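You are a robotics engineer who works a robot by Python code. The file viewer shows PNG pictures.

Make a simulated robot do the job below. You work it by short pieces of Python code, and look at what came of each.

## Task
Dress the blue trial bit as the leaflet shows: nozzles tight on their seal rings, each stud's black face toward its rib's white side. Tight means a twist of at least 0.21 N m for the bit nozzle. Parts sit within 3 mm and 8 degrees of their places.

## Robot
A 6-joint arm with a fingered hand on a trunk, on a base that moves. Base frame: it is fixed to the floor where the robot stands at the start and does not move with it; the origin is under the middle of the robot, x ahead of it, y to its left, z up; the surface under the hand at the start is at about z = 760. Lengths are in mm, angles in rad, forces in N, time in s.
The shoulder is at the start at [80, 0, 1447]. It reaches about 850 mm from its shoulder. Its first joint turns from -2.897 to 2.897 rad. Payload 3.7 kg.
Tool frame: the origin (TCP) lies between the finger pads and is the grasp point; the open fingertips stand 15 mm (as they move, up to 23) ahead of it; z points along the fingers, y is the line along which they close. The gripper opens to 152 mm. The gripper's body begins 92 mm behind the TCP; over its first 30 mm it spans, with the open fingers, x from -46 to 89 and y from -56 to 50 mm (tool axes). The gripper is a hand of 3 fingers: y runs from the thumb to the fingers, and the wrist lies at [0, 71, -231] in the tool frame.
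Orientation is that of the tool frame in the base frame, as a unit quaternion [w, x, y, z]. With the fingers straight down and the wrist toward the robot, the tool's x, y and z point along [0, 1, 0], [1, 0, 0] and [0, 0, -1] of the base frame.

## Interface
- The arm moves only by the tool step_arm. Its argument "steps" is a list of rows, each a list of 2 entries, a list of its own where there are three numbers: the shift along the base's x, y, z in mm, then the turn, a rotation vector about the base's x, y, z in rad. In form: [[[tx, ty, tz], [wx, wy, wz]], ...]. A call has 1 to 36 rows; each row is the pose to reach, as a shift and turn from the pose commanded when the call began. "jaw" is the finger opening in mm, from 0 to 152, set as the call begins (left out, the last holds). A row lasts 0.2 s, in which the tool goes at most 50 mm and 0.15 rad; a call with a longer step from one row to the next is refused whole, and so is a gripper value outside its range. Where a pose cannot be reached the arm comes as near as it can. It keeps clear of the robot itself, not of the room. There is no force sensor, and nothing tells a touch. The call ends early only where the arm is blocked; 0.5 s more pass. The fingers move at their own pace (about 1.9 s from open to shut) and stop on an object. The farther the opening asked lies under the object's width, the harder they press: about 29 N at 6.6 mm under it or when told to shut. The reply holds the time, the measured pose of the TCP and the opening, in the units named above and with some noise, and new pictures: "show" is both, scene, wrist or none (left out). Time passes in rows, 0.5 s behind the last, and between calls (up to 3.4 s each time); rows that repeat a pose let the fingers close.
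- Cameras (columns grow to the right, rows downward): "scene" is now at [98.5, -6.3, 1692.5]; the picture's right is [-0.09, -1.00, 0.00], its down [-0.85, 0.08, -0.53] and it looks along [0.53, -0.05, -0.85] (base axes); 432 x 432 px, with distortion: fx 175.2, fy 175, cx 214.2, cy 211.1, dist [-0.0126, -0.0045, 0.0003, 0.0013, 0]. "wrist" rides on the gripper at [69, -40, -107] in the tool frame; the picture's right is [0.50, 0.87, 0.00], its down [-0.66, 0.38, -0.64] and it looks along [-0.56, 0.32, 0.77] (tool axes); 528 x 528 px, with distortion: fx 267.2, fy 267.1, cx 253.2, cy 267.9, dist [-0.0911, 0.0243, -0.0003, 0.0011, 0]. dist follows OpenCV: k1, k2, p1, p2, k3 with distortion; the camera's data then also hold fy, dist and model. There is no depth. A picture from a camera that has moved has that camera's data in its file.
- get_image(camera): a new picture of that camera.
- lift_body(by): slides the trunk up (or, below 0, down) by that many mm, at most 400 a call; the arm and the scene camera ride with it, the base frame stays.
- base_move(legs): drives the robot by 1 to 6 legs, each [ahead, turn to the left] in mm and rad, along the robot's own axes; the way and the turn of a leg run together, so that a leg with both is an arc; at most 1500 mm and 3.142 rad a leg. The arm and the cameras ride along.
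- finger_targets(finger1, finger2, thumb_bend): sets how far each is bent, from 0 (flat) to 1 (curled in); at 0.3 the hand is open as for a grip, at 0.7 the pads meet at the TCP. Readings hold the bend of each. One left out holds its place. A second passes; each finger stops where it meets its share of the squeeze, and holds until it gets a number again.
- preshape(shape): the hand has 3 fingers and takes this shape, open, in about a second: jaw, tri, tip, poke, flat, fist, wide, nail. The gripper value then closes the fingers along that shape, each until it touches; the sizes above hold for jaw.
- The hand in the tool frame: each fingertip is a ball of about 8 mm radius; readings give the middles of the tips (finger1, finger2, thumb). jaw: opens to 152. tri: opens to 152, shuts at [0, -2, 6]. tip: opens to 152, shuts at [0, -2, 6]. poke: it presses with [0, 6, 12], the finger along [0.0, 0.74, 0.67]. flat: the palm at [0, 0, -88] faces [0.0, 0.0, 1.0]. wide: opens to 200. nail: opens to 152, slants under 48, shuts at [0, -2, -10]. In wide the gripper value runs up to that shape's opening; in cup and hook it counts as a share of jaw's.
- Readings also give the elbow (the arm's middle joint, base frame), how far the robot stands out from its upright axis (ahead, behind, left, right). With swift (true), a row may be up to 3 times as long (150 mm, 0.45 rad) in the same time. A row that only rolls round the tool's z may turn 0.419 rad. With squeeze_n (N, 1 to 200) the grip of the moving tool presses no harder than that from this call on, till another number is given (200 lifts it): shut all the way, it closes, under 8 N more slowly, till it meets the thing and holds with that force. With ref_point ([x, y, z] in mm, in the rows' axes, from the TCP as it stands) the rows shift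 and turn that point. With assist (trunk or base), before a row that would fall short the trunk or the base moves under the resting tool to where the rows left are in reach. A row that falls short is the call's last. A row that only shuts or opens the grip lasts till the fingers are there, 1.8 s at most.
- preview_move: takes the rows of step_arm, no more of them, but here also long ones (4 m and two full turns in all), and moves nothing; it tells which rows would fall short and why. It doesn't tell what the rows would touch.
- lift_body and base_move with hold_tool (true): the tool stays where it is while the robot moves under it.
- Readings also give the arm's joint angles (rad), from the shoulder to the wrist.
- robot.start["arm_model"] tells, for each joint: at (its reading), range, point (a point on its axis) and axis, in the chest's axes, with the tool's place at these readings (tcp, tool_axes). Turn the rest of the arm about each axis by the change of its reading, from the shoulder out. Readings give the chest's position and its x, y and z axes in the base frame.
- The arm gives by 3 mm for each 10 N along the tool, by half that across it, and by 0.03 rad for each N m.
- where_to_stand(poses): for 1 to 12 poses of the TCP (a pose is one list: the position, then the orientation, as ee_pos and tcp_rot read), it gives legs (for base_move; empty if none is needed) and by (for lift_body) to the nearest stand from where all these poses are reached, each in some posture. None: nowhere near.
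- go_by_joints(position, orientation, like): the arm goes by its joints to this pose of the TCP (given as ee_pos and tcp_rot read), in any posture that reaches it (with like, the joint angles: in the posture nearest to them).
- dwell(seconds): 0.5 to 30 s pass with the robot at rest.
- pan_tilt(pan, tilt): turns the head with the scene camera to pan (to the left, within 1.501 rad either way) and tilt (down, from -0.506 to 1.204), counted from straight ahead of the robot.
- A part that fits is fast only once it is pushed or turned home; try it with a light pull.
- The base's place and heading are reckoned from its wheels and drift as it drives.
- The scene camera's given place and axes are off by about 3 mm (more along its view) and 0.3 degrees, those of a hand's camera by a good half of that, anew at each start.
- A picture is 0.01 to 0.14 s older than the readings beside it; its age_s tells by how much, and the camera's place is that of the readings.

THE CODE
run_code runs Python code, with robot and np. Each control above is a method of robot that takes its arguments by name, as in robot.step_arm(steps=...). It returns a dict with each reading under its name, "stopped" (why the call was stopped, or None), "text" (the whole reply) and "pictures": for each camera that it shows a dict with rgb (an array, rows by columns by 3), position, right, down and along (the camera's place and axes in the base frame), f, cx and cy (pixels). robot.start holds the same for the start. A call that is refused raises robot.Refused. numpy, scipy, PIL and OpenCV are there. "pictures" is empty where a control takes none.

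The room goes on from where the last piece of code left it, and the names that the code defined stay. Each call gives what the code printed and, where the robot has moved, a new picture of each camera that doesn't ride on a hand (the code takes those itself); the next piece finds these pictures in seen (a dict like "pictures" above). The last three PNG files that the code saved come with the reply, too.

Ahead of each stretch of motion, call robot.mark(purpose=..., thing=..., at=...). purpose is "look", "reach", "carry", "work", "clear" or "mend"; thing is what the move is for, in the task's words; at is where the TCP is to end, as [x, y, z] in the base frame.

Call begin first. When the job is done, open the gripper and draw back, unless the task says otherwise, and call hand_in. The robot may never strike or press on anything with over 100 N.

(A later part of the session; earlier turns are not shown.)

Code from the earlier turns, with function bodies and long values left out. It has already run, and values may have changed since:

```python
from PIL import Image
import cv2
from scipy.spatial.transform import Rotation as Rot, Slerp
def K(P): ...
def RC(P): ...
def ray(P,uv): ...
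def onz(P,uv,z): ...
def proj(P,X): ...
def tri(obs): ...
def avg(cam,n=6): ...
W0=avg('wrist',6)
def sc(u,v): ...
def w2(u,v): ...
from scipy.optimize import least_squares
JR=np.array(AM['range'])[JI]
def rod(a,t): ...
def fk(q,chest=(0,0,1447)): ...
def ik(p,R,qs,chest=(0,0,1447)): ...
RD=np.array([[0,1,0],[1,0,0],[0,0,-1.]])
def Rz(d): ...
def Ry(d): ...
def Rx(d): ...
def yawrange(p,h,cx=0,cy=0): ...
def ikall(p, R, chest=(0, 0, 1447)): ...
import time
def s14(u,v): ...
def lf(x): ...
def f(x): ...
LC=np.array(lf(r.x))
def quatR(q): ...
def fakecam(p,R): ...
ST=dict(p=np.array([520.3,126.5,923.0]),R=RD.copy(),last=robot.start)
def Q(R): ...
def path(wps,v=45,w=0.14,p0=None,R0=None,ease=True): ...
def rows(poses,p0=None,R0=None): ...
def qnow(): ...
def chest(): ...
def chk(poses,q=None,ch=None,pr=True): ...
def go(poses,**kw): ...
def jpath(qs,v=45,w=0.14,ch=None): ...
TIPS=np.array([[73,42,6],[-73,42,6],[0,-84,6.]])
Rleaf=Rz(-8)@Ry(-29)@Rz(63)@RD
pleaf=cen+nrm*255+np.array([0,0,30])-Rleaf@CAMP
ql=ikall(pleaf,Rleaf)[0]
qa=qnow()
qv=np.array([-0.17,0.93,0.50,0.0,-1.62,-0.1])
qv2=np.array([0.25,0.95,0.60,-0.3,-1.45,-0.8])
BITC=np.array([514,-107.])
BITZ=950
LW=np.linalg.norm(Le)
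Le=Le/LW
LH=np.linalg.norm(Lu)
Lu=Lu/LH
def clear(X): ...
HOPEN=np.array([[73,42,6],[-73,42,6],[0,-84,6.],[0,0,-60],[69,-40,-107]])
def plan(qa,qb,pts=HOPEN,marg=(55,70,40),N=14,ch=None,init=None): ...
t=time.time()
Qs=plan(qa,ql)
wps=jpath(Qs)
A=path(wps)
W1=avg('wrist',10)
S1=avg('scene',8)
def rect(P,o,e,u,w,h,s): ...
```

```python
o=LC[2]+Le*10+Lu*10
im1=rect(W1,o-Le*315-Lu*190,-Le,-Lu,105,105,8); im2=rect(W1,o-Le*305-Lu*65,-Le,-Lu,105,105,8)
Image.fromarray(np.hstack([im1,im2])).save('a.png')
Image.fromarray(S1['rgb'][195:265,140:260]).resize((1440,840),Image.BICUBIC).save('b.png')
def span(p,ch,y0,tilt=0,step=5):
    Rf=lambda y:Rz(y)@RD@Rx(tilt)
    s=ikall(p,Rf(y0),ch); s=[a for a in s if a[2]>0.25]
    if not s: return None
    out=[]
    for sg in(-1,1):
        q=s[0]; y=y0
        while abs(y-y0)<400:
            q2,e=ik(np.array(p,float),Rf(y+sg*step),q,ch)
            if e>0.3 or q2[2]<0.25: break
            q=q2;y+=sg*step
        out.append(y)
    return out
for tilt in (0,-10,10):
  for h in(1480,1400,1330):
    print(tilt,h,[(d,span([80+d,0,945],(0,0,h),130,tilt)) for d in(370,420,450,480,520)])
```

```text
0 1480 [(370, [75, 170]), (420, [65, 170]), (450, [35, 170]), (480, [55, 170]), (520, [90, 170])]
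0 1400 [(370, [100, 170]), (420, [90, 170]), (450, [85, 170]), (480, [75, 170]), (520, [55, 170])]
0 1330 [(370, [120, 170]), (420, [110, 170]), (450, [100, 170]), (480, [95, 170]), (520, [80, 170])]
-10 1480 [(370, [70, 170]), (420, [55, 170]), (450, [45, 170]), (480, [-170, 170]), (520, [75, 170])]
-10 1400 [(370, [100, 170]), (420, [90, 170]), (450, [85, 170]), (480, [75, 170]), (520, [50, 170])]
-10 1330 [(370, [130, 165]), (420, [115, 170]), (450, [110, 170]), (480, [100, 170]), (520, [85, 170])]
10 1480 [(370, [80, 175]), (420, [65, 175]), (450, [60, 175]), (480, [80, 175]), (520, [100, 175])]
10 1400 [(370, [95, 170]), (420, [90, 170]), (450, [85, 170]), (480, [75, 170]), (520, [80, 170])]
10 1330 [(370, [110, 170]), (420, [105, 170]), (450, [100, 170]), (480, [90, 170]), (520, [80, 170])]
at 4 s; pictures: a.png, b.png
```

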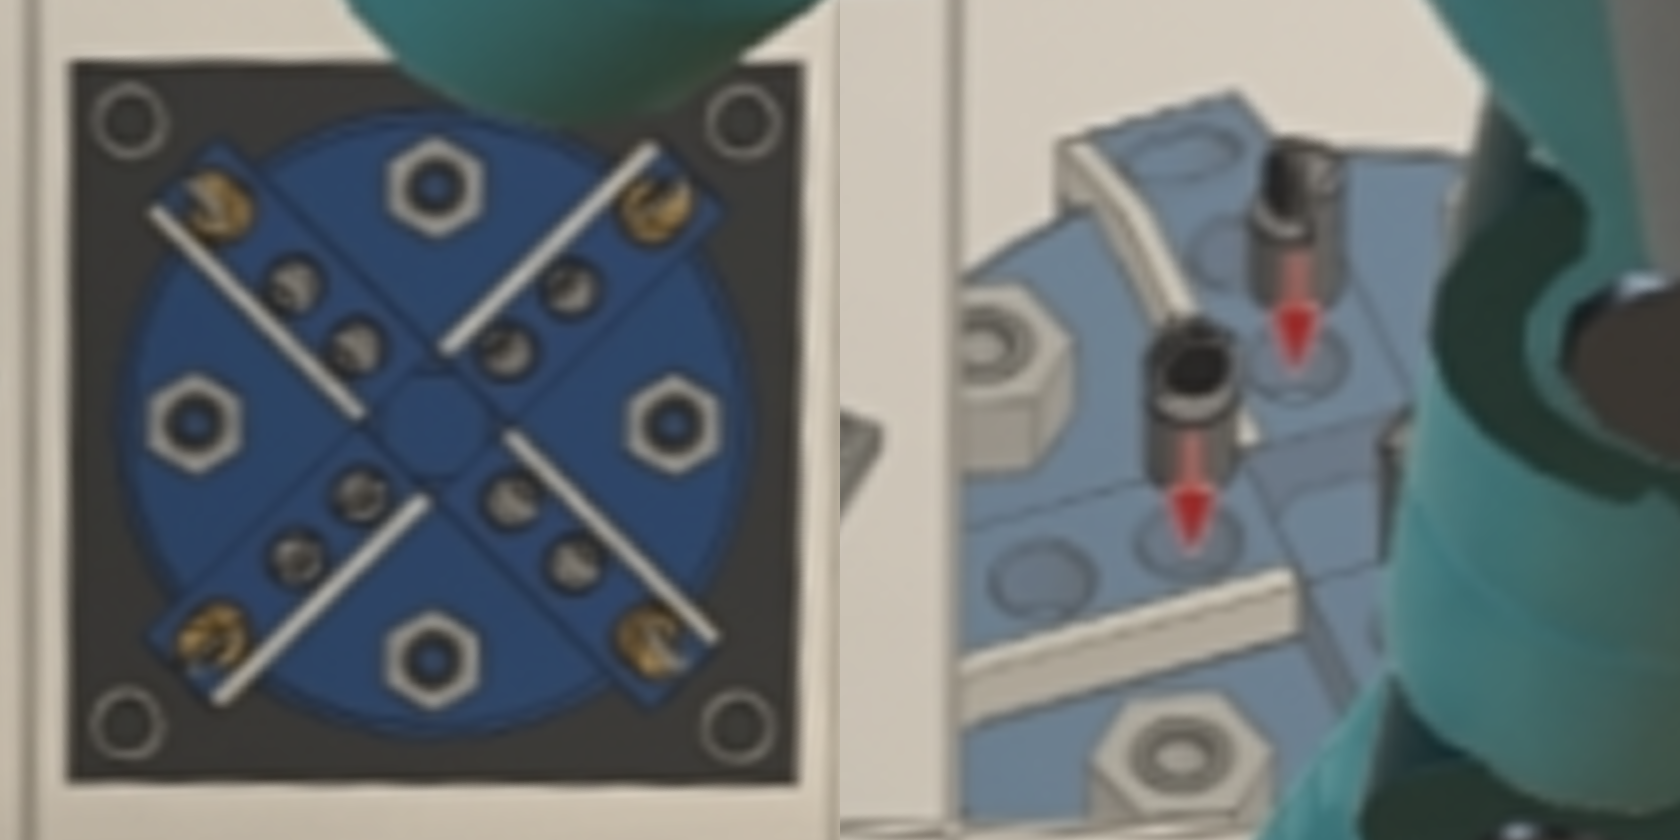

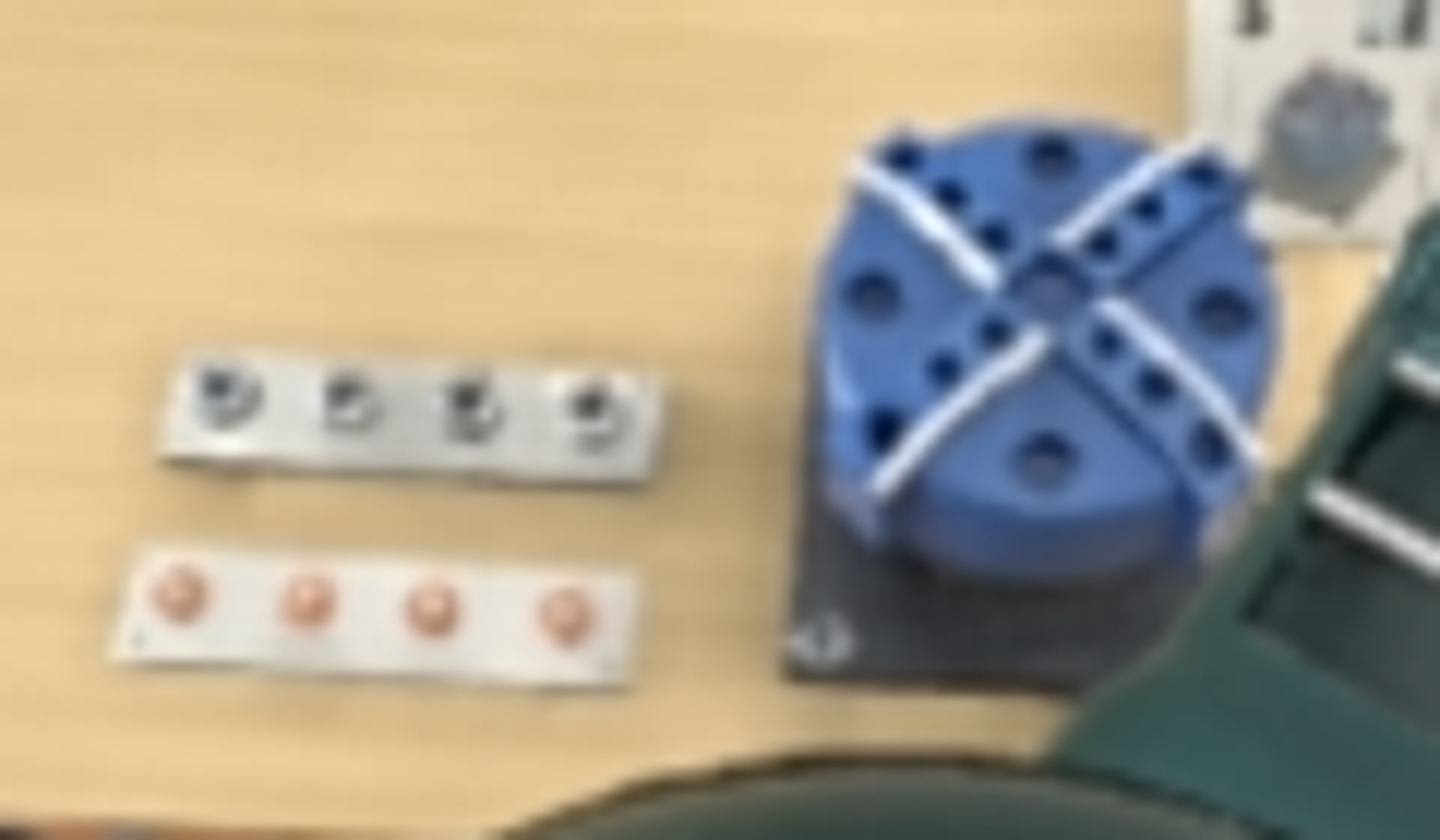

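```python
pA=np.array([520,-225,1015.]); RA=Rz(128)@RD; pB=np.array([505,-105,1012.]); RB=Rz(145)@RD
A=path([(pA,RA)]); B=path([(pB,RB)],p0=pA,R0=RA)
print(chk(A+B,pr=False), min(clear(p+HOPEN@R.T).min() for p,R in A+B)); pv=robot.preview_move(steps=rows(A+B))['text']; print(pv)
if pv.startswith('every'):
    robot.mark(purpose='reach',thing='seal ring (pictures of the bit on the way)',at=[458,114,775])
    go(A); W2=avg('wrist',10); go(B); W3=avg('wrist',10)
    Image.fromarray(W2['rgb']).resize((1056,1056),Image.LANCZOS).save('a.png')
    Image.fromarray(W3['rgb']).resize((1056,1056),Image.LANCZOS).save('b.png')
```

```text
(np.float64(5.5588207846143215e-11), np.float64(0.228275078089609), array([ 0.171,  0.296,  1.844, -0.278, -1.494, -2.774])) 56.0
every row is in reach
fingertips at the last pose, as now bent (base frame): [[429.0, -141.0, 1006.0], [512.0, -21.0, 1006.0], [574.0, -153.0, 1006.0]]
t 6.7 pos [520.2, -224.2, 1014.9] err [ 0.2  0.8 -0.1] [-0.   0.1  0.2] grip 152.1 q [ 0.4   0.46  1.59 -0.32 -1.42 -2.7 ] chest 1447.0 
t 8.0 pos [506.1, -103.0, 1013.7] err [1.1 2.  1.7] [-0.2  0.  -0.1] grip 152.1 q [ 0.17  0.3   1.84 -0.28 -1.5  -2.77] chest 1447.0
at 8 s; pictures: scene, a.png, b.png
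```

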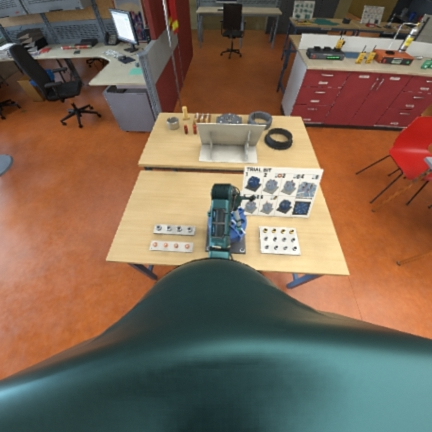

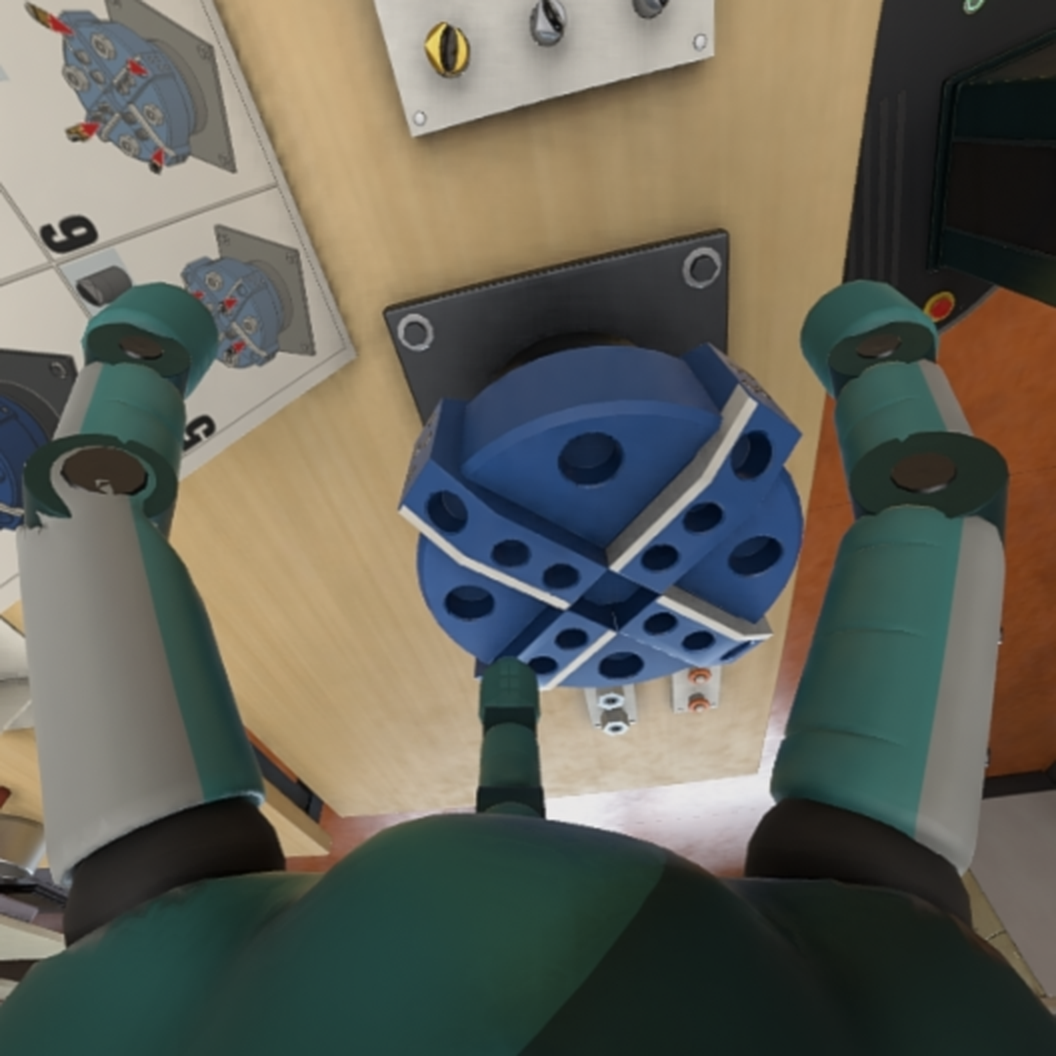

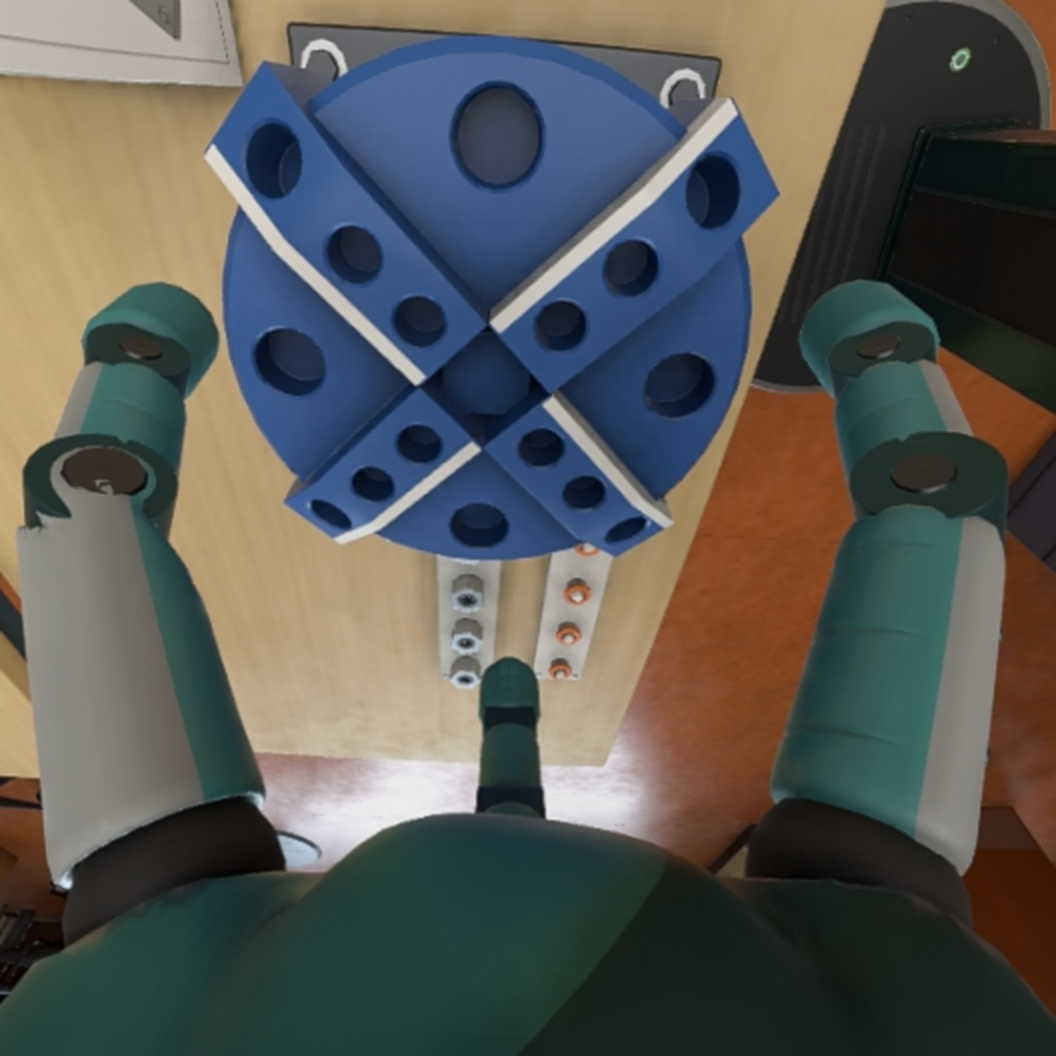

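```python
ps=[robot.get_image(camera='wrist')['pictures']['wrist'] for i in range(12)]
print(np.array([np.r_[p['position'],p['along']*1000] for p in ps])); print(W3['position'],W3['along'])
W3=avg('wrist',12)
pairs=dict(nR=((590,458),(498,134)),nF=((470,602),(290,361)),nN=((756,555),(679,384)),nL=((621,665),(479,525)),
 FRi=((561,576),(420,320)),FRm=((510,553),(355,254)),FRo=((447,511),(273,158)),
 NRi=((659,557),(560,325)),NRm=((702,517),(630,267)),NRo=((751,455),(713,190)),
 FLi=((571,638),(419,443)),FLm=((541,665),(372,483)),NLi=((661,623),(541,447)),NLm=((698,640),(584,493)),NLo=((738,652),(626,529)),
 c1=((400,510),(205,154)),c2=((801,434),(779,193)),c3=((771,634),(672,523)),c4=((610,570),(491,323)),pl1=((727,233),(720,62)))
TP={}
for k,(a,b) in pairs.items():
    X,e=tri([(W2,w2(*a)),(W3,w2(*b))]); TP[k]=X; print(k,X.round(1),np.round(e,1).tolist())
```

```text
[[ 497.2 -181.4 1118.6   55.8  637.4 -768.4]
 [ 497.2 -181.4 1118.6   55.8  637.4 -768.4]
 [ 497.2 -181.4 1118.6   55.8  637.4 -768.4]
 [ 497.2 -181.4 1118.6   55.8  637.4 -768.4]
 [ 497.2 -181.4 1118.6   55.8  637.4 -768.4]
 [ 497.2 -181.4 1118.6   55.8  637.4 -768.4]
 [ 497.2 -181.4 1118.6   55.8  637.4 -768.4]
 [ 497.2 -181.4 1118.6   55.8  637.4 -768.4]
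 [ 497.2 -181.4 1118.6   55.8  637.4 -768.4]
 [ 497.2 -181.4 1118.6   55.8  637.4 -768.4]
 [ 497.2 -181.4 1118.6   55.8  637.4 -768.4]
 [ 497.2 -181.4 1118.6   55.8  637.4 -768.4]]
[ 497.2 -181.4 1118.6] [ 0.056  0.637 -0.768]
nR [ 501.  -176.9  933.1] [[1.1, -0.3], [-1.6, -0.0]]
nF [ 582.8 -116.5  932.7] [[0.8, -0.5], [-1.4, 0.2]]
nN [441.6 -95.5 934.2] [[0.5, -0.0], [-0.6, -0.1]]
nL [523.1 -36.3 934.6] [[0.7, -0.2], [-1.0, 0.0]]
FRi [ 530.1 -130.3  947. ] [[0.9, -0.3], [-1.4, 0.1]]
FRm [ 546.4 -151.6  946.2] [[1.2, -0.5], [-2.0, 0.1]]
FRo [ 565.3 -178.3  939.1] [[0.9, -0.5], [-1.6, 0.1]]
NRi [ 485.9 -124.7  946.8] [[0.9, -0.2], [-1.3, -0.1]]
NRm [ 464.4 -140.6  947.1] [[0.9, -0.1], [-1.2, -0.1]]
NRo [ 439.7 -158.8  940. ] [[1.0, -0.1], [-1.4, -0.1]]
FLi [538.9 -86.3 947.1] [[1.0, -0.4], [-1.5, 0.1]]
FLm [560.8 -70.2 946.7] [[1.0, -0.5], [-1.5, 0.2]]
NLi [494.  -81.2 948.1] [[0.6, -0.1], [-0.8, -0.1]]
NLm [478.4 -58.4 946.8] [[0.8, -0.1], [-1.1, -0.1]]
NLo [459.9 -37.1 945.1] [[0.2, -0.0], [-0.2, -0.1]]
c1 [ 588.1 -181.8  931.5] [[0.6, -0.4], [-1.1, 0.0]]
c2 [ 416.9 -155.9  932.8] [[1.1, -0.0], [-1.4, -0.2]]
c3 [438.1 -30.2 934.6] [[0.9, 0.1], [-1.1, -0.3]]
c4 [ 507.8 -128.1  949.8] [[1.2, -0.3], [-1.7, -0.0]]
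pl1 [ 389.3 -195.2  772.8] [[1.1, -0.2], [-1.3, -0.1]]
at 8 s; pictures: none, as the robot has not moved
```

```python
for i in range(4):
    r=robot.dwell(seconds=0.5); p=robot.get_image(camera='wrist')['pictures']['wrist']
    Rt=quatR(r['tcp_rot'])
    print(r['clock'],r['ee_pos'],r['tcp_rot'],r['joint angles'],p['position'],p['along']*1000,p['right']*1000,(Rt.T@(p['position']-np.array(r['ee_pos']))).round(1), r['robot x, y, heading'])
    sh=cv2.phaseCorrelate(W3['rgb'][20:270,110:390].mean(2),p['rgb'][20:270,110:390].mean(2))[0]; print('   shift',np.round(sh,2), np.abs(p['rgb'].astype(float)-W3['rgb']).mean())
ST['last']=r
print(r['text'])
```

```text
8.5 [506.0, -103.0, 1013.7] [-0.002, -0.461, 0.887, 0.0] [0.169, 0.3, 0.0, 1.84, -0.283, -1.497, -2.772] [ 497.3 -181.6 1118.6] [  55.1  638.2 -767.8] [-996.    88.8    2.3] [  69.7  -37.9 -104.7] [0.4, -1.6, -0.002]
   shift [-1.11  1.14] 5.350022478573615
9.0 [506.1, -103.1, 1013.7] [-0.002, -0.461, 0.887, 0.0] [0.169, 0.3, 0.0, 1.84, -0.283, -1.497, -2.772] [ 497.4 -181.6 1118.6] [  55.3  638.2 -767.8] [-996.    88.9    2.2] [  69.6  -37.8 -104.7] [0.4, -1.6, -0.002]
   shift [-0.92  1.22] 3.4771280513468015
9.5 [506.2, -103.1, 1013.7] [-0.002, -0.461, 0.887, 0.0] [0.169, 0.3, 0.0, 1.84, -0.283, -1.497, -2.772] [ 497.4 -181.7 1118.5] [  55.3  638.2 -767.8] [-996.    88.9    2.2] [  69.8  -37.8 -104.6] [0.4, -1.6, -0.002]
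   shift [-0.92  1.29] 7.972042871900826
10.0 [506.1, -103.1, 1013.7] [-0.002, -0.461, 0.887, 0.0] [0.169, 0.3, 0.0, 1.84, -0.283, -1.497, -2.772] [ 497.4 -181.7 1118.5] [  55.2  638.3 -767.8] [-996.    88.9    2.3] [  69.7  -37.9 -104.6] [0.4, -1.6, -0.002]
   shift [-0.94  1.31] 4.843582606366697
clock: 10.0
ee_pos: [506.1, -103.1, 1013.7]
tcp_rot: [-0.002, -0.461, 0.887, 0.0]
grip_width: 152.1
shape: jaw
bend: [0.3, 0.3, 0.3]
fingertips: [[72.6, 42.3, 6.0], [-72.7, 41.4, 6.2], [-0.1, -83.8, 6.3]]
joint angles: [0.169, 0.3, 0.0, 1.84, -0.283, -1.497, -2.772]
elbow: [210.8, -25.9, 1128.7]
trunk travel left (down, up): [-807.0, 33.0]
robot x, y, heading: [0.4, -1.6, -0.002]
stands out: [588.0, 268.0, 304.0, 304.0]
chest position: [-0.0, -1.2, 1447.0]
chest axes: [[1.0, 0.0, 0.0], [0.0, 1.0, 0.0], [0.0, 0.0, 1.0]]
head pan, tilt: [-0.094, 1.016]
at 10 s; pictures: scene
```

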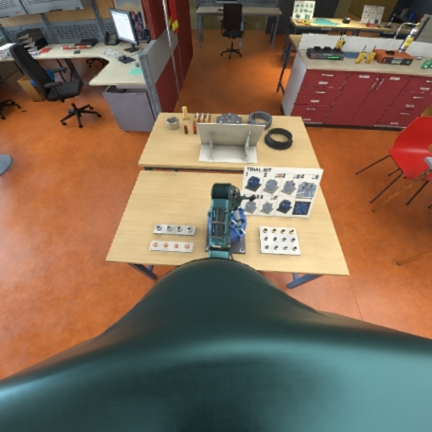

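```python
W3=avg('wrist',1); W3['ee']=np.array(r['ee_pos']); W3['q']=r['tcp_rot']
a=robot.get_image(camera='wrist')['pictures']['wrist']['rgb']; b=robot.get_image(camera='wrist')['pictures']['wrist']['rgb']; print(np.abs(a.astype(float)-b).mean())
W3=dict(avg('wrist',8),ee=np.array(r['ee_pos']),q=r['tcp_rot'])
def top(P,c,z,half,s,gam=1.0):
    im=rect(P,[c[0]+half,c[1]+half,z],[0,-1,0],[-1,0,0],2*half,2*half,s)
    if gam!=1: im=(255*(im/255.)**gam).astype(np.uint8)
    return im
Image.fromarray(top(W3,(512,-106),947,110,5.5,0.6)).save('a.png')
Image.fromarray((255*(W3['rgb'][10:300,95:400]/255.)**0.6).astype(np.uint8)).resize((1220,1160),Image.BICUBIC).save('b.png')
for k,(a,b) in pairs.items():
    X,e=tri([(W2,w2(*a)),(W3,np.array(w2(*b))+[-.93,1.3])]); TP[k]=X; print(k,X.round(1),np.round(e,1).tolist())
```

```text
5.412883570554025
nR [ 501.3 -176.4  932.2] [[0.8, -0.2], [-1.1, 0.0]]
nF [ 583.7 -115.5  931.8] [[0.5, -0.3], [-0.8, 0.1]]
nN [441.4 -93.6 932.4] [[0.2, -0.0], [-0.3, -0.0]]
nL [524.  -33.2 932.4] [[0.3, -0.1], [-0.4, 0.0]]
FRi [ 530.7 -129.4  946.1] [[0.5, -0.2], [-0.8, 0.1]]
FRm [ 547.  -150.9  945.5] [[0.9, -0.4], [-1.5, 0.1]]
FRo [ 565.9 -177.9  938.5] [[0.6, -0.3], [-1.0, 0.1]]
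NRi [ 486.2 -123.5  945.6] [[0.6, -0.1], [-0.8, -0.0]]
NRm [ 464.5 -139.7  946. ] [[0.6, -0.1], [-0.8, -0.0]]
NRo [ 439.6 -158.   939. ] [[0.7, -0.1], [-1.0, -0.1]]
FLi [539.7 -84.7 945.8] [[0.6, -0.2], [-0.9, 0.1]]
FLm [561.8 -68.5 945.5] [[0.6, -0.3], [-0.9, 0.2]]
NLi [494.4 -79.3 946.5] [[0.3, -0.1], [-0.4, -0.0]]
NLm [478.6 -55.7 944.8] [[0.5, -0.1], [-0.6, -0.1]]
NLo [459.8 -33.5 942.6] [[-0.1, -0.0], [0.1, 0.0]]
c1 [ 588.8 -181.3  930.8] [[0.3, -0.2], [-0.6, 0.1]]
c2 [ 416.6 -155.1  931.6] [[0.9, -0.0], [-1.1, -0.1]]
c3 [437.6 -26.2 931.6] [[0.7, 0.0], [-0.8, -0.2]]
c4 [ 508.3 -127.1  948.7] [[0.8, -0.2], [-1.2, 0.0]]
pl1 [ 388.5 -194.1  769.1] [[0.9, -0.2], [-1.0, -0.0]]
at 10 s; pictures: a.png, b.png
```

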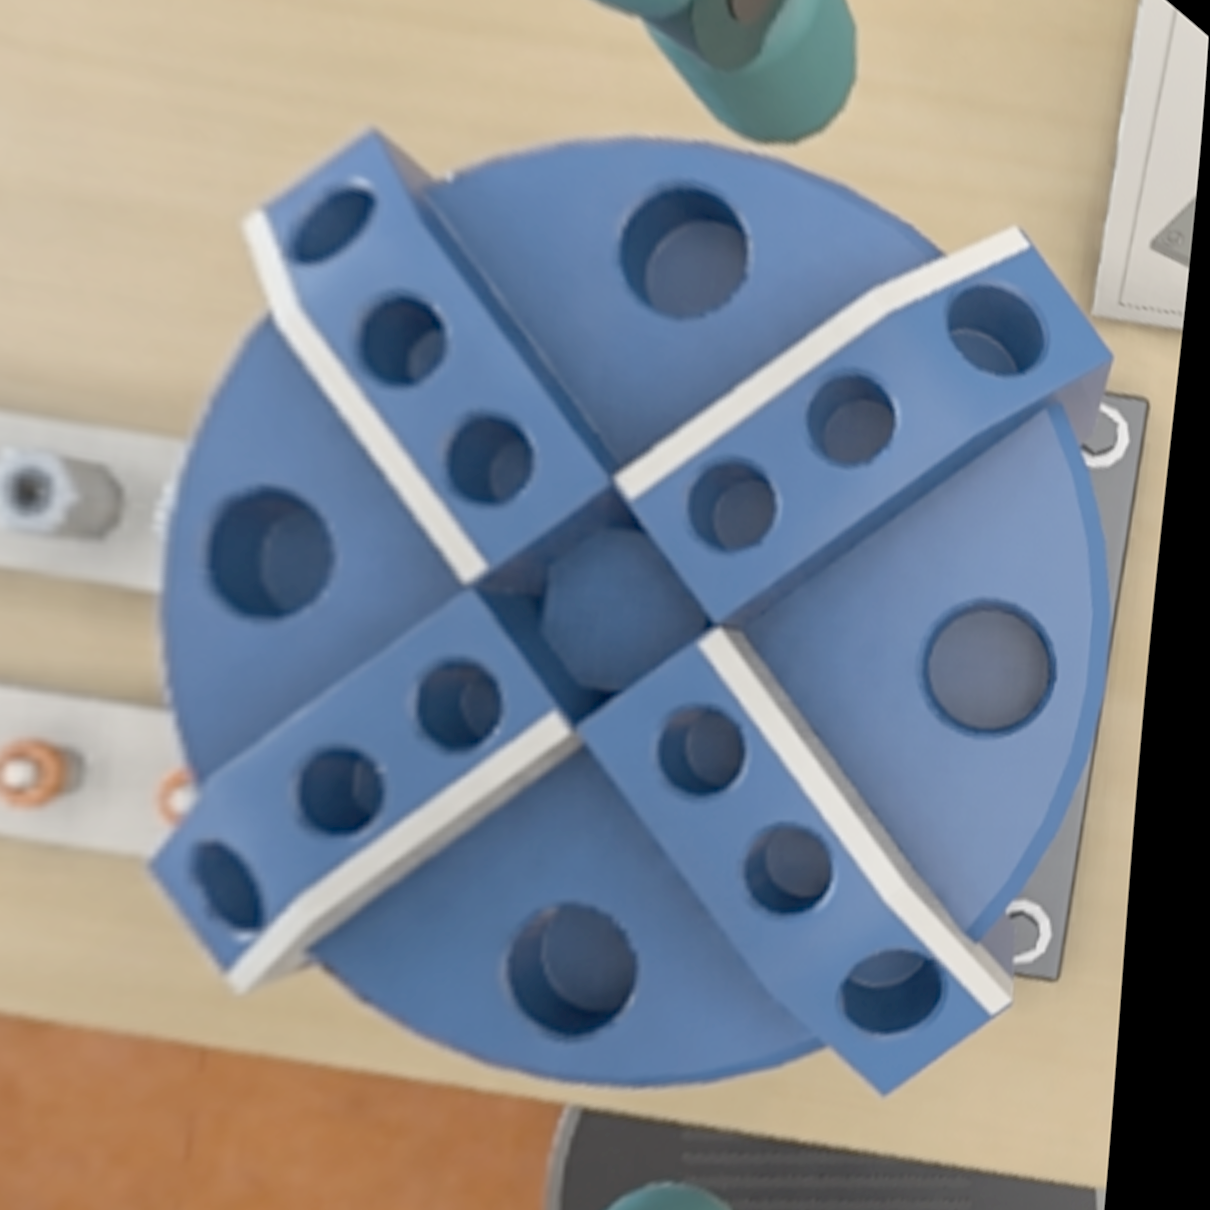

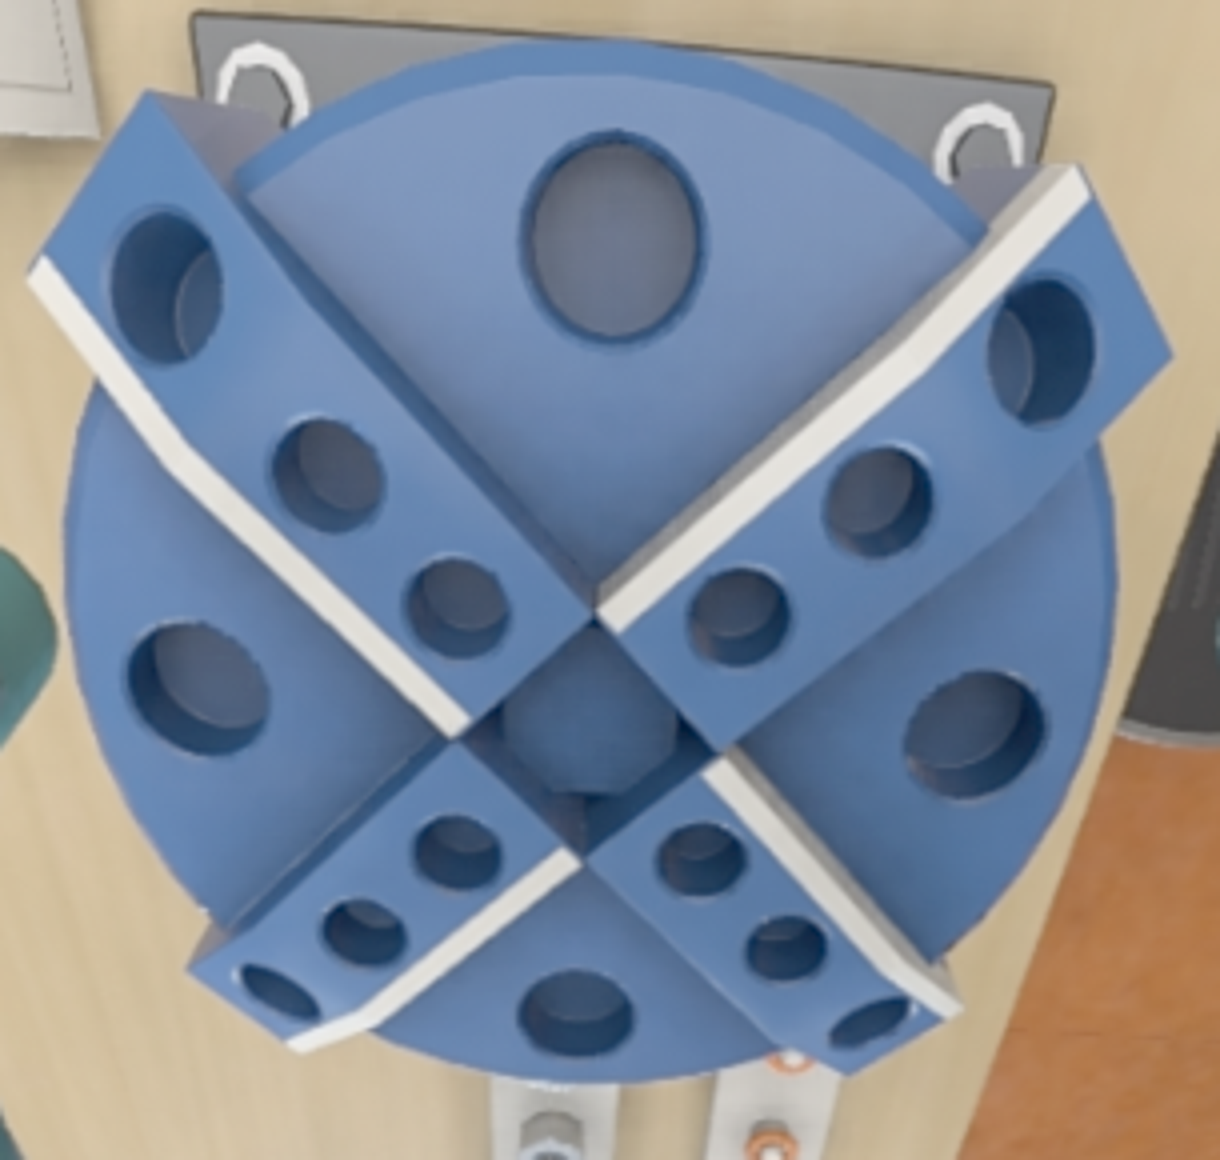

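```python
from scipy.ndimage import map_coordinates, gaussian_filter
TH=np.linspace(0,2*np.pi,40,endpoint=False)
def circ(c,r,n=(0,0,1),th=TH):
    n=np.array(n,float); a=np.cross(n,[0.3,1,0]); a/=np.linalg.norm(a); b=np.cross(n,a)
    return np.array(c)+r*(np.cos(th)[:,None]*a+np.sin(th)[:,None]*b), -np.sin(th)[:,None]*a+np.cos(th)[:,None]*b
def seg(a,b,n=12):
    a=np.array(a,float);b=np.array(b,float); t=np.linspace(.08,.92,n)[:,None]; d=(b-a)/np.linalg.norm(b-a); return a+t*(b-a),np.tile(d,(n,1))
BM=dict(cx=512.6,cy=-104.8,yaw=-8.7,zf=932.2,zr=945.8,Rn=72,rn=12.2,rs=8.0,i0=33,i1=31,i2=32,i3=30,m0=60,m1=58,m2=59,m3=57,ro=90,kn=76,tl=30,rg=9,hw=16,ww=4,end=103)
def ribdir(M,k):
    a=np.radians(M['yaw']+45+90*k); return np.array([np.cos(a),np.sin(a),0]),np.array([-np.sin(a),np.cos(a),0])
def nozpos(M,k):
    a=np.radians(M['yaw']+90*k); return np.array([M['cx']+M['Rn']*np.cos(a),M['cy']+M['Rn']*np.sin(a),M['zf']])
EZ=np.array([0,0,1.])
def studpos(M,kind,k):
    u,v=ribdir(M,k); c=np.array([M['cx'],M['cy'],M['zr']])
    if kind=='o':
        t=np.radians(M['tl']); return c+u*M['ro']-EZ*(M['ro']-M['kn'])*np.tan(t), u*np.sin(t)+EZ*np.cos(t)
    return c+u*M[kind+str(k)],EZ
def bitcurves(M,skip=()):
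    out={}
    for k in range(4):
        u,v=ribdir(M,k); c=np.array([M['cx'],M['cy'],M['zr']])
        out['n%d'%k]=circ(nozpos(M,k),M['rn'])
        for kind in'imo':
            p,n=studpos(M,kind,k); out[kind+str(k)]=circ(p,M['rg'] if kind=='o' else M['rs'],n,TH[::2]+.05)
        kn=c+u*M['kn']; en=c+u*M['end']-EZ*(M['end']-M['kn'])*np.tan(np.radians(M['tl']))
        out['wi%d'%k]=seg(c+u*M['hw']+v*(M['hw']-M['ww']),kn+v*(M['hw']-M['ww']),20)
        out['ws%d'%k]=seg(kn+v*(M['hw']-M['ww']),en+v*(M['hw']-M['ww']),10)
        out['we%d'%k]=seg(c+u*M['hw']+v*(M['hw']-M['ww']),c+u*M['hw']-v*M['hw'],8)
        out['en%d'%k]=seg(en+v*M['hw'],en-v*M['hw'],8)
    return {k:v for k,v in out.items() if k not in skip}
def cat(cv): return np.vstack([a for a,b in cv.values()]),np.vstack([b for a,b in cv.values()])
def prep(P):
    if 'L' not in P: P['L']=gaussian_filter((P['rgb']/255.)**0.6*255,(0.5,0.5,0))
    return P['L']
def edges(P,Pc,X,T,rng=3,thr=3.0,mask=None):
    L=prep(P); uv=proj(Pc,X); t=proj(Pc,X+T*0.2)-uv; t/=np.linalg.norm(t,axis=1)[:,None]+1e-9; n=np.c_[-t[:,1],t[:,0]]
    s=np.arange(-rng-.5,rng+.51,.25); pts=uv[:,None,:]+s[None,:,None]*n[:,None,:]
    pr=np.stack([map_coordinates(L[...,c],[pts[...,1],pts[...,0]],order=3,mode='nearest') for c in range(3)],-1)
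    g=np.linalg.norm(pr[:,4:]-pr[:,:-4],axis=2)/np.sqrt(3); sc_=s[2:-2]
    i=g.argmax(1); ok=(i>0)&(i<len(sc_)-1)&(g.max(1)>thr)&(uv.min(1)>4)&(uv.max(1)<523)
    ii=np.clip(i,1,len(sc_)-2); ar=np.arange(len(i)); a,b,c=g[ar,ii-1],g[ar,ii],g[ar,ii+1]
    d=sc_[ii]+.25*np.clip(.5*(a-c)/(a-2*b+c-1e-9),-1,1)
    if mask is not None:
        ui=np.clip(uv.round().astype(int),0,527); ok&=~mask[ui[:,1],ui[:,0]]
    return uv+d[:,None]*n,n,ok
def adj(P,d):
    Pn=dict(P); C=Rot.from_rotvec(np.array(d[3:])/1000).as_matrix()@RC(P); Pn['position']=P['position']+np.array(d[:3]); Pn['right'],Pn['down'],Pn['along']=C.T; return Pn
def draw(P,Pc,X,box=None,s=4,gam=.6,col=(255,255,0),pts=None):
    uv=proj(Pc,X).reshape(-1,2)
    if box is None: box=[int(max(0,uv[:,0].min()-12)),int(max(0,uv[:,1].min()-12)),int(min(528,uv[:,0].max()+12)),int(min(528,uv[:,1].max()+12))]
    im=(255*(P['rgb'][box[1]:box[3],box[0]:box[2]]/255.)**gam).astype(np.uint8); im=cv2.resize(im,None,fx=s,fy=s,interpolation=cv2.INTER_CUBIC)
    for p in uv:
        if np.abs(p).max()<2000: cv2.circle(im,(int(round((p[0]-box[0]+.5)*s-.5)),int(round((p[1]-box[1]+.5)*s-.5))),1,col,-1)
    if pts is not None:
        for p in pts: cv2.circle(im,(int(round((p[0]-box[0]+.5)*s-.5)),int(round((p[1]-box[1]+.5)*s-.5))),1,(255,0,0),-1)
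    return im
keys=list(BM); x=np.r_[[BM[k] for k in keys],np.zeros(6)]
for it,rng in enumerate((4,3,2,2,1.5)):
    M=dict(zip(keys,x)); X,T=cat(bitcurves(M)); E3=edges(W3,W3,X,T,rng); E2=edges(W2,adj(W2,x[-6:]),X,T,rng)
    def f(x):
        X,T=cat(bitcurves(dict(zip(keys,x))))
        return np.r_[((proj(W3,X)-E3[0])*E3[1]).sum(1)[E3[2]],((proj(adj(W2,x[-6:]),X)-E2[0])*E2[1]).sum(1)[E2[2]],x[-6:-3]/1.0*.5,x[-3:]/3*.5]
    r=least_squares(f,x,loss='soft_l1',f_scale=.3); x=r.x
BM=dict(zip(keys,x)); print({k:round(v,2) for k,v in BM.items()},x[-6:],np.median(np.abs(r.fun)))
X,T=cat(bitcurves(BM)); Image.fromarray(draw(W3,W3,X)).save('a.png'); Image.fromarray(draw(W2,adj(W2,x[-6:]),X,s=5)).save('b.png')
```

```text
{'cx': np.float64(512.29), 'cy': np.float64(-102.47), 'yaw': np.float64(-8.93), 'zf': np.float64(928.76), 'zr': np.float64(943.79), 'Rn': np.float64(72.99), 'rn': np.float64(13.03), 'rs': np.float64(8.18), 'i0': np.float64(33.11), 'i1': np.float64(31.04), 'i2': np.float64(33.56), 'i3': np.float64(31.48), 'm0': np.float64(60.29), 'm1': np.float64(58.31), 'm2': np.float64(60.76), 'm3': np.float64(58.82), 'ro': np.float64(91.73), 'kn': np.float64(77.41), 'tl': np.float64(27.52), 'rg': np.float64(9.96), 'hw': np.float64(16.12), 'ww': np.float64(4.69), 'end': np.float64(100.55)} [-0.13   0.001 -0.277 -3.008  3.944  3.132] 0.212071543916593
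at 10 s; pictures: a.png, b.png
```

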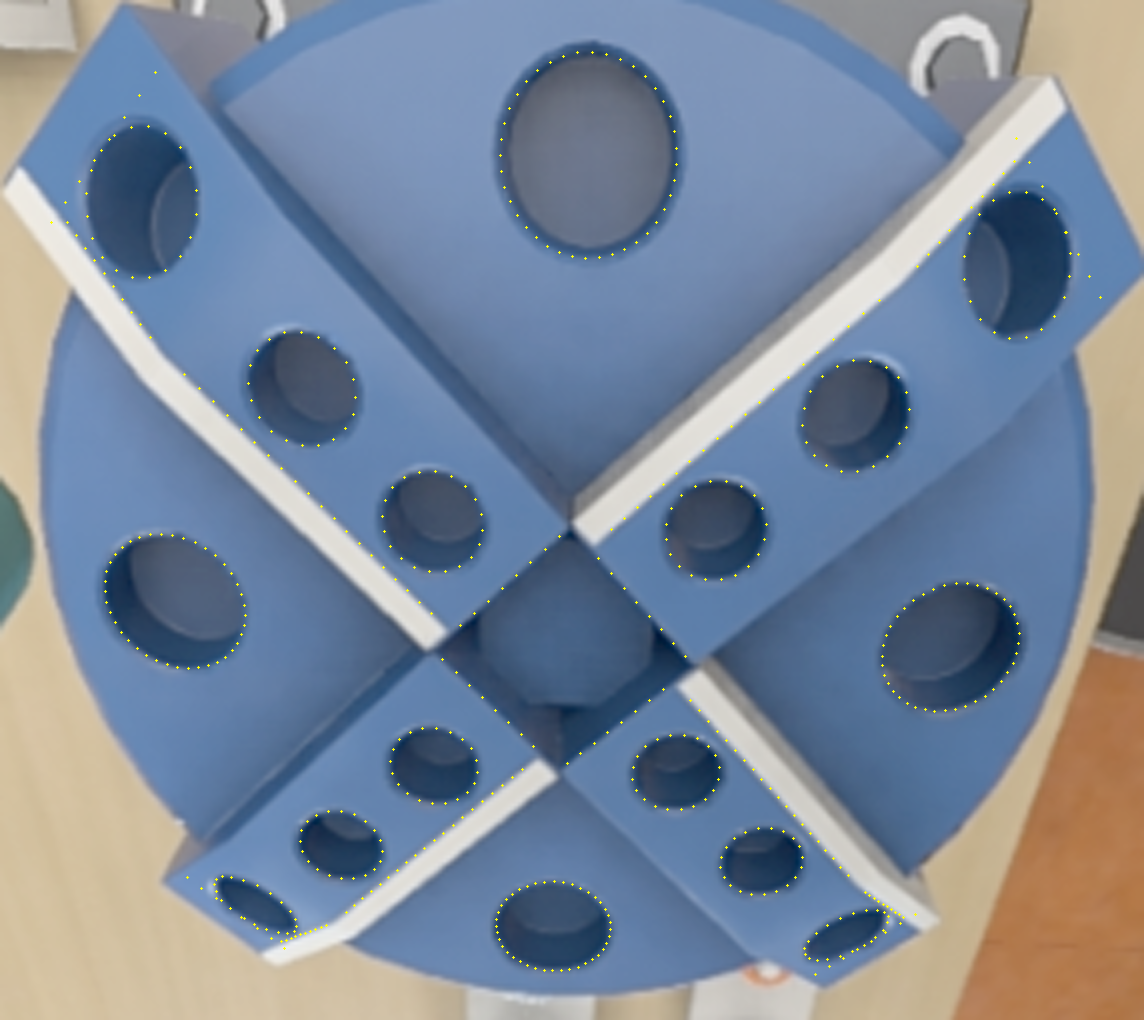

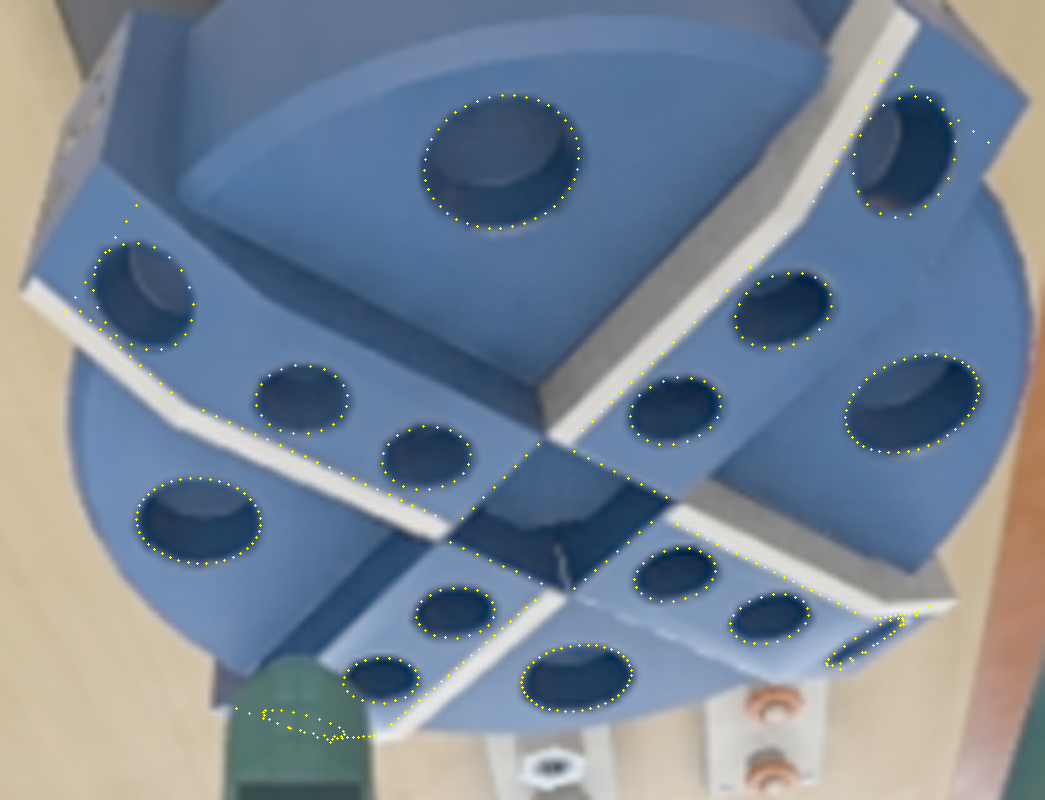

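```python
BM['end']=108
def seedq(p,yaw,ch):
    az=np.degrees(np.arctan2(p[1]-ch[1],p[0]-ch[0]-80)); rel=(yaw-az+180)%360-180
    s=1 if (rel<0 or rel>172) else -1; a=np.radians(180-abs(rel))
    return np.array([-np.radians(az),0.4,1.4,s*min(.7,a*.6),-1.4,s*(2.95-a*.9)])
def reach(p,yaw,h,R=None):
    ch=np.array([0,-1,h]); q,e=ik(np.array(p,float),Rz(yaw)@RD if R is None else R,seedq(p,yaw,ch),ch)
    return (e<0.3 and q[2]>0.35 and np.minimum(q-JR[:,0],JR[:,1]-q).min()>0.04),q
def yawsok(p,h,ys=range(40,320,10)):
    ok=[y for y in ys if reach(p,y,h)[0]]; 
    out=[];
    for y in ok:
        if out and y-out[-1][1]==ys.step: out[-1][1]=y
        else: out.append([y,y])
    return out
for h in(1400,1370,1340):
    print(h)
    for p in([457,113,775],[486,292,775],[486,292,990],[457,113,990],nozpos(BM,0)+[0,0,40],nozpos(BM,1)+[0,0,40],nozpos(BM,2)+[0,0,40],nozpos(BM,3)+[0,0,40]): print('  ',np.round(p),yawsok(p,h))
```

```text
1400
   [457 113 775] [[40, 180], [210, 310]]
   [486 292 775] [[170, 200], [230, 260]]
   [486 292 990] [[130, 200], [230, 310]]
   [457 113 990] [[130, 180], [210, 260]]
   [ 584. -114.  969.] [[60, 150], [180, 270]]
   [524. -30. 969.] [[90, 160], [190, 260]]
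   [440. -91. 969.] [[100, 150], [180, 230]]
   [ 501. -175.  969.] [[70, 140], [170, 240]]
1370
   [457 113 775] [[60, 180], [210, 310]]
   [486 292 775] [[150, 200], [230, 280]]
   [486 292 990] [[130, 200], [230, 300]]
   [457 113 990] [[140, 180], [210, 250]]
   [ 584. -114.  969.] [[70, 150], [180, 260]]
   [524. -30. 969.] [[100, 160], [190, 250]]
   [440. -91. 969.] [[110, 150], [180, 230]]
   [ 501. -175.  969.] [[80, 140], [170, 230]]
1340
   [457 113 775] [[80, 180], [210, 310]]
   [486 292 775] [[130, 200], [230, 300]]
   [486 292 990] [[140, 200], [230, 290]]
   [457 113 990] [[150, 180], [220, 240]]
   [ 584. -114.  969.] [[80, 150], [180, 250]]
   [524. -30. 969.] [[110, 160], [190, 240]]
   [440. -91. 969.] [[120, 150], [180, 210]]
   [ 501. -175.  969.] [[90, 140], [170, 220]]
at 10 s; pictures: none, as the robot has not moved
```

```python
LOG=[]
def shot(settle=0.5,n=6):
    r=robot.dwell(seconds=settle) if settle else ST['last']; ST['last']=r
    P=avg('wrist',n); P['ee']=np.array(r['ee_pos']); P['Rt']=quatR(r['tcp_rot']); P['tips']=np.array(r['fingertips']); P['q']=qnow(); P['cmd']=ST['p'].copy(); P['Rc']=ST['R'].copy(); P['h']=r['chest position'][2]; LOG.append(P)
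    print('shot',len(LOG)-1,'ee',P['ee'],'err',(P['ee']-ST['p']).round(1),'cam in tool',(P['Rt'].T@(P['position']-P['ee'])).round(1),'grip',r['grip_width'],'tips',r['fingertips'])
    return P
def lift(by,hold=False):
    h0=ST['last']['chest position'][2]
    r=robot.lift_body(by=by,hold_tool=True) if hold else robot.lift_body(by=by); ST['last']=r
    if not hold: ST['p']=ST['p']+[0,0,by]
    print('t',r['clock'],'lift: chest',h0,'->',r['chest position'][2],'pos',r['ee_pos'],'err',(np.array(r['ee_pos'])-ST['p']).round(1),r['stopped'])
    return r
def show(P,name='a.png',s=2,gam=.8): Image.fromarray((255*(P['rgb']/255.)**gam).astype(np.uint8)).resize((528*s,528*s),Image.BICUBIC).save(name)
R1=Rz(135)@RD
A=path([([478,50,1005],Rz(138)@RD),([457,113,920],R1)])
print(chk(A,pr=False)); pv=robot.preview_move(steps=rows(A))['text']; print(pv)
if pv.startswith('every'):
    go(A,jaw=50); lift(-87); P=shot(); show(P)
```

```text
(np.float64(1.0903011670063867e-12), np.float64(0.30207532572041185), array([-0.465,  0.205,  1.615, -0.656, -1.564, -1.974]))
every row is in reach
fingertips at the last pose, as now bent (base frame): [[376.0, 91.0, 914.0], [479.0, 194.0, 914.0], [516.0, 54.0, 914.0]]
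t 11.9 pos [455.3, 116.4, 918.9] err [-1.7  3.4 -1.1] [-0.4  0.1 -0.2] grip 53.3 q [-0.48  0.21  1.61 -0.66 -1.57 -1.96] chest 1447.0 
t 13.5 lift: chest 1447.0 -> 1360.0 pos [456.0, 115.5, 832.6] err [-1.   2.5 -0.4] None
shot 0 ee [456.  115.4 832.2] err [-1.   2.4 -0.8] cam in tool [  69.7  -37.3 -106.6] grip 48.7 tips [[29.3, 16.9, 6.4], [-29.8, 17.0, 5.4], [0.1, -32.6, 5.9]]
at 14 s; pictures: scene, a.png
```

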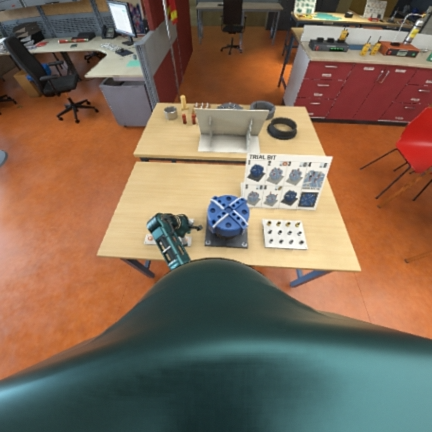

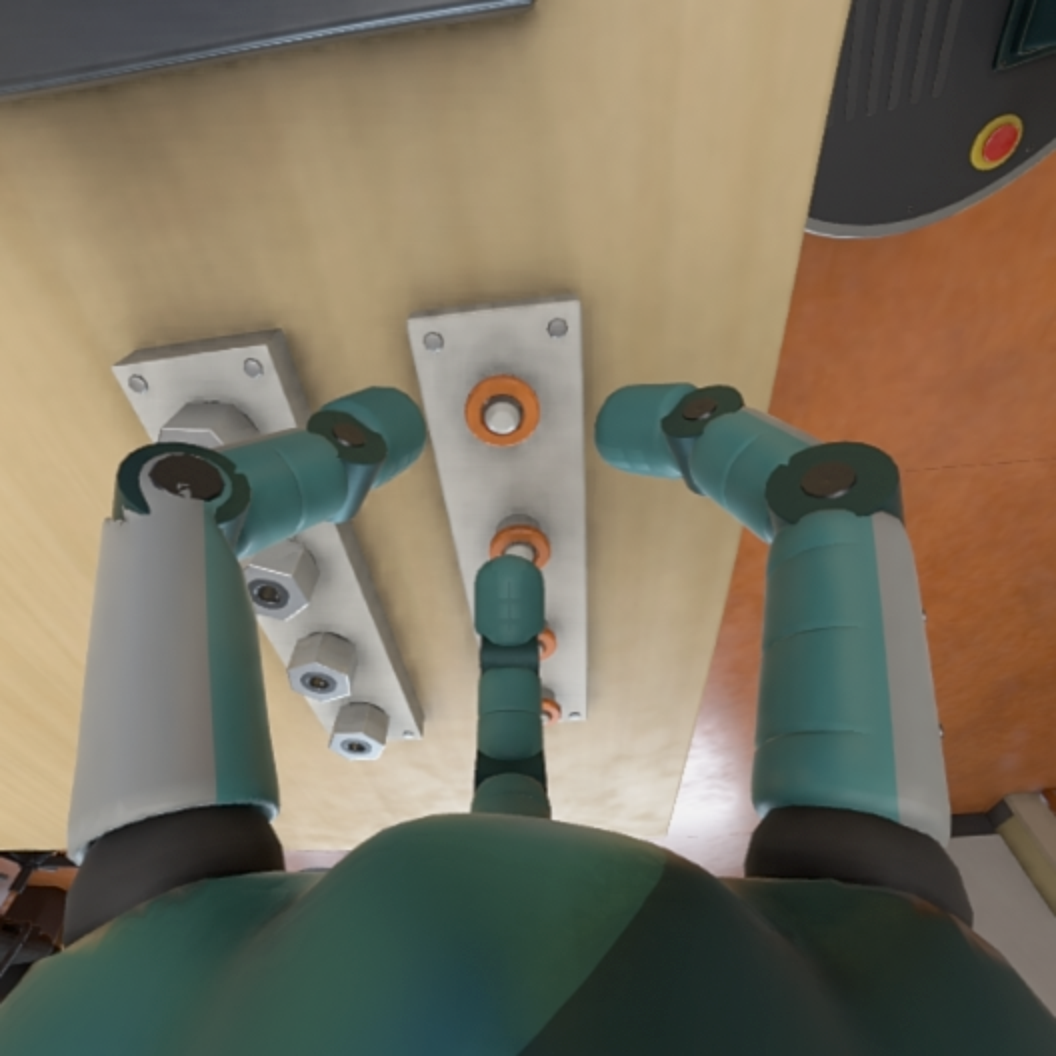

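```python
def crop(P,box,s=8,gam=.8):
    im=(255*(P['rgb'][box[1]:box[3],box[0]:box[2]]/255.)**gam).astype(np.uint8); return cv2.resize(im,None,fx=s,fy=s,interpolation=cv2.INTER_CUBIC)
P0=LOG[0]
Image.fromarray(np.hstack([crop(P0,(210,170,300,300),8),crop(W0,(160,40,250,170),8)])).save('a.png')
for n,a,b in(('peg3',(502,416),(372,275)),('scr',(557,327),(318,280)),('scr',(433,341),(389,331)),('scrN',(253,367),(484,407)),('scrN',(138,383),(545,451)),('n2',(268,594),(637,320)),('n1',(318,683),(748,203)),('n0',(356,746),(894,55))):
    X,e=tri([(P0,w2(*a)),(W0,w2(*b))]); print(n,X.round(1),np.round(e,1).tolist())
```

```text
peg3 [457.  116.7 782.4] [[-2.3, -0.0], [-1.3, -1.2]]
scr [434.2  97.9 768.4] [[-2.6, -0.0], [-1.6, -1.2]]
scr [473.2  91.9 768.6] [[-1.9, -0.1], [-0.9, -0.9]]
scrN [531.8  81.9 774.1] [[-2.2, -0.1], [-0.7, -1.1]]
scrN [573.7  75.4 773.9] [[-2.1, -0.1], [-0.4, -1.0]]
n2 [564.9 160.8 794.6] [[-1.5, 0.2], [-0.6, -1.2]]
n1 [573.6 219.2 795.5] [[-1.1, 0.1], [-0.6, -1.2]]
n0 [583.6 278.5 794.6] [[-1.6, 0.2], [-0.9, -2.5]]
at 14 s; pictures: a.png
```

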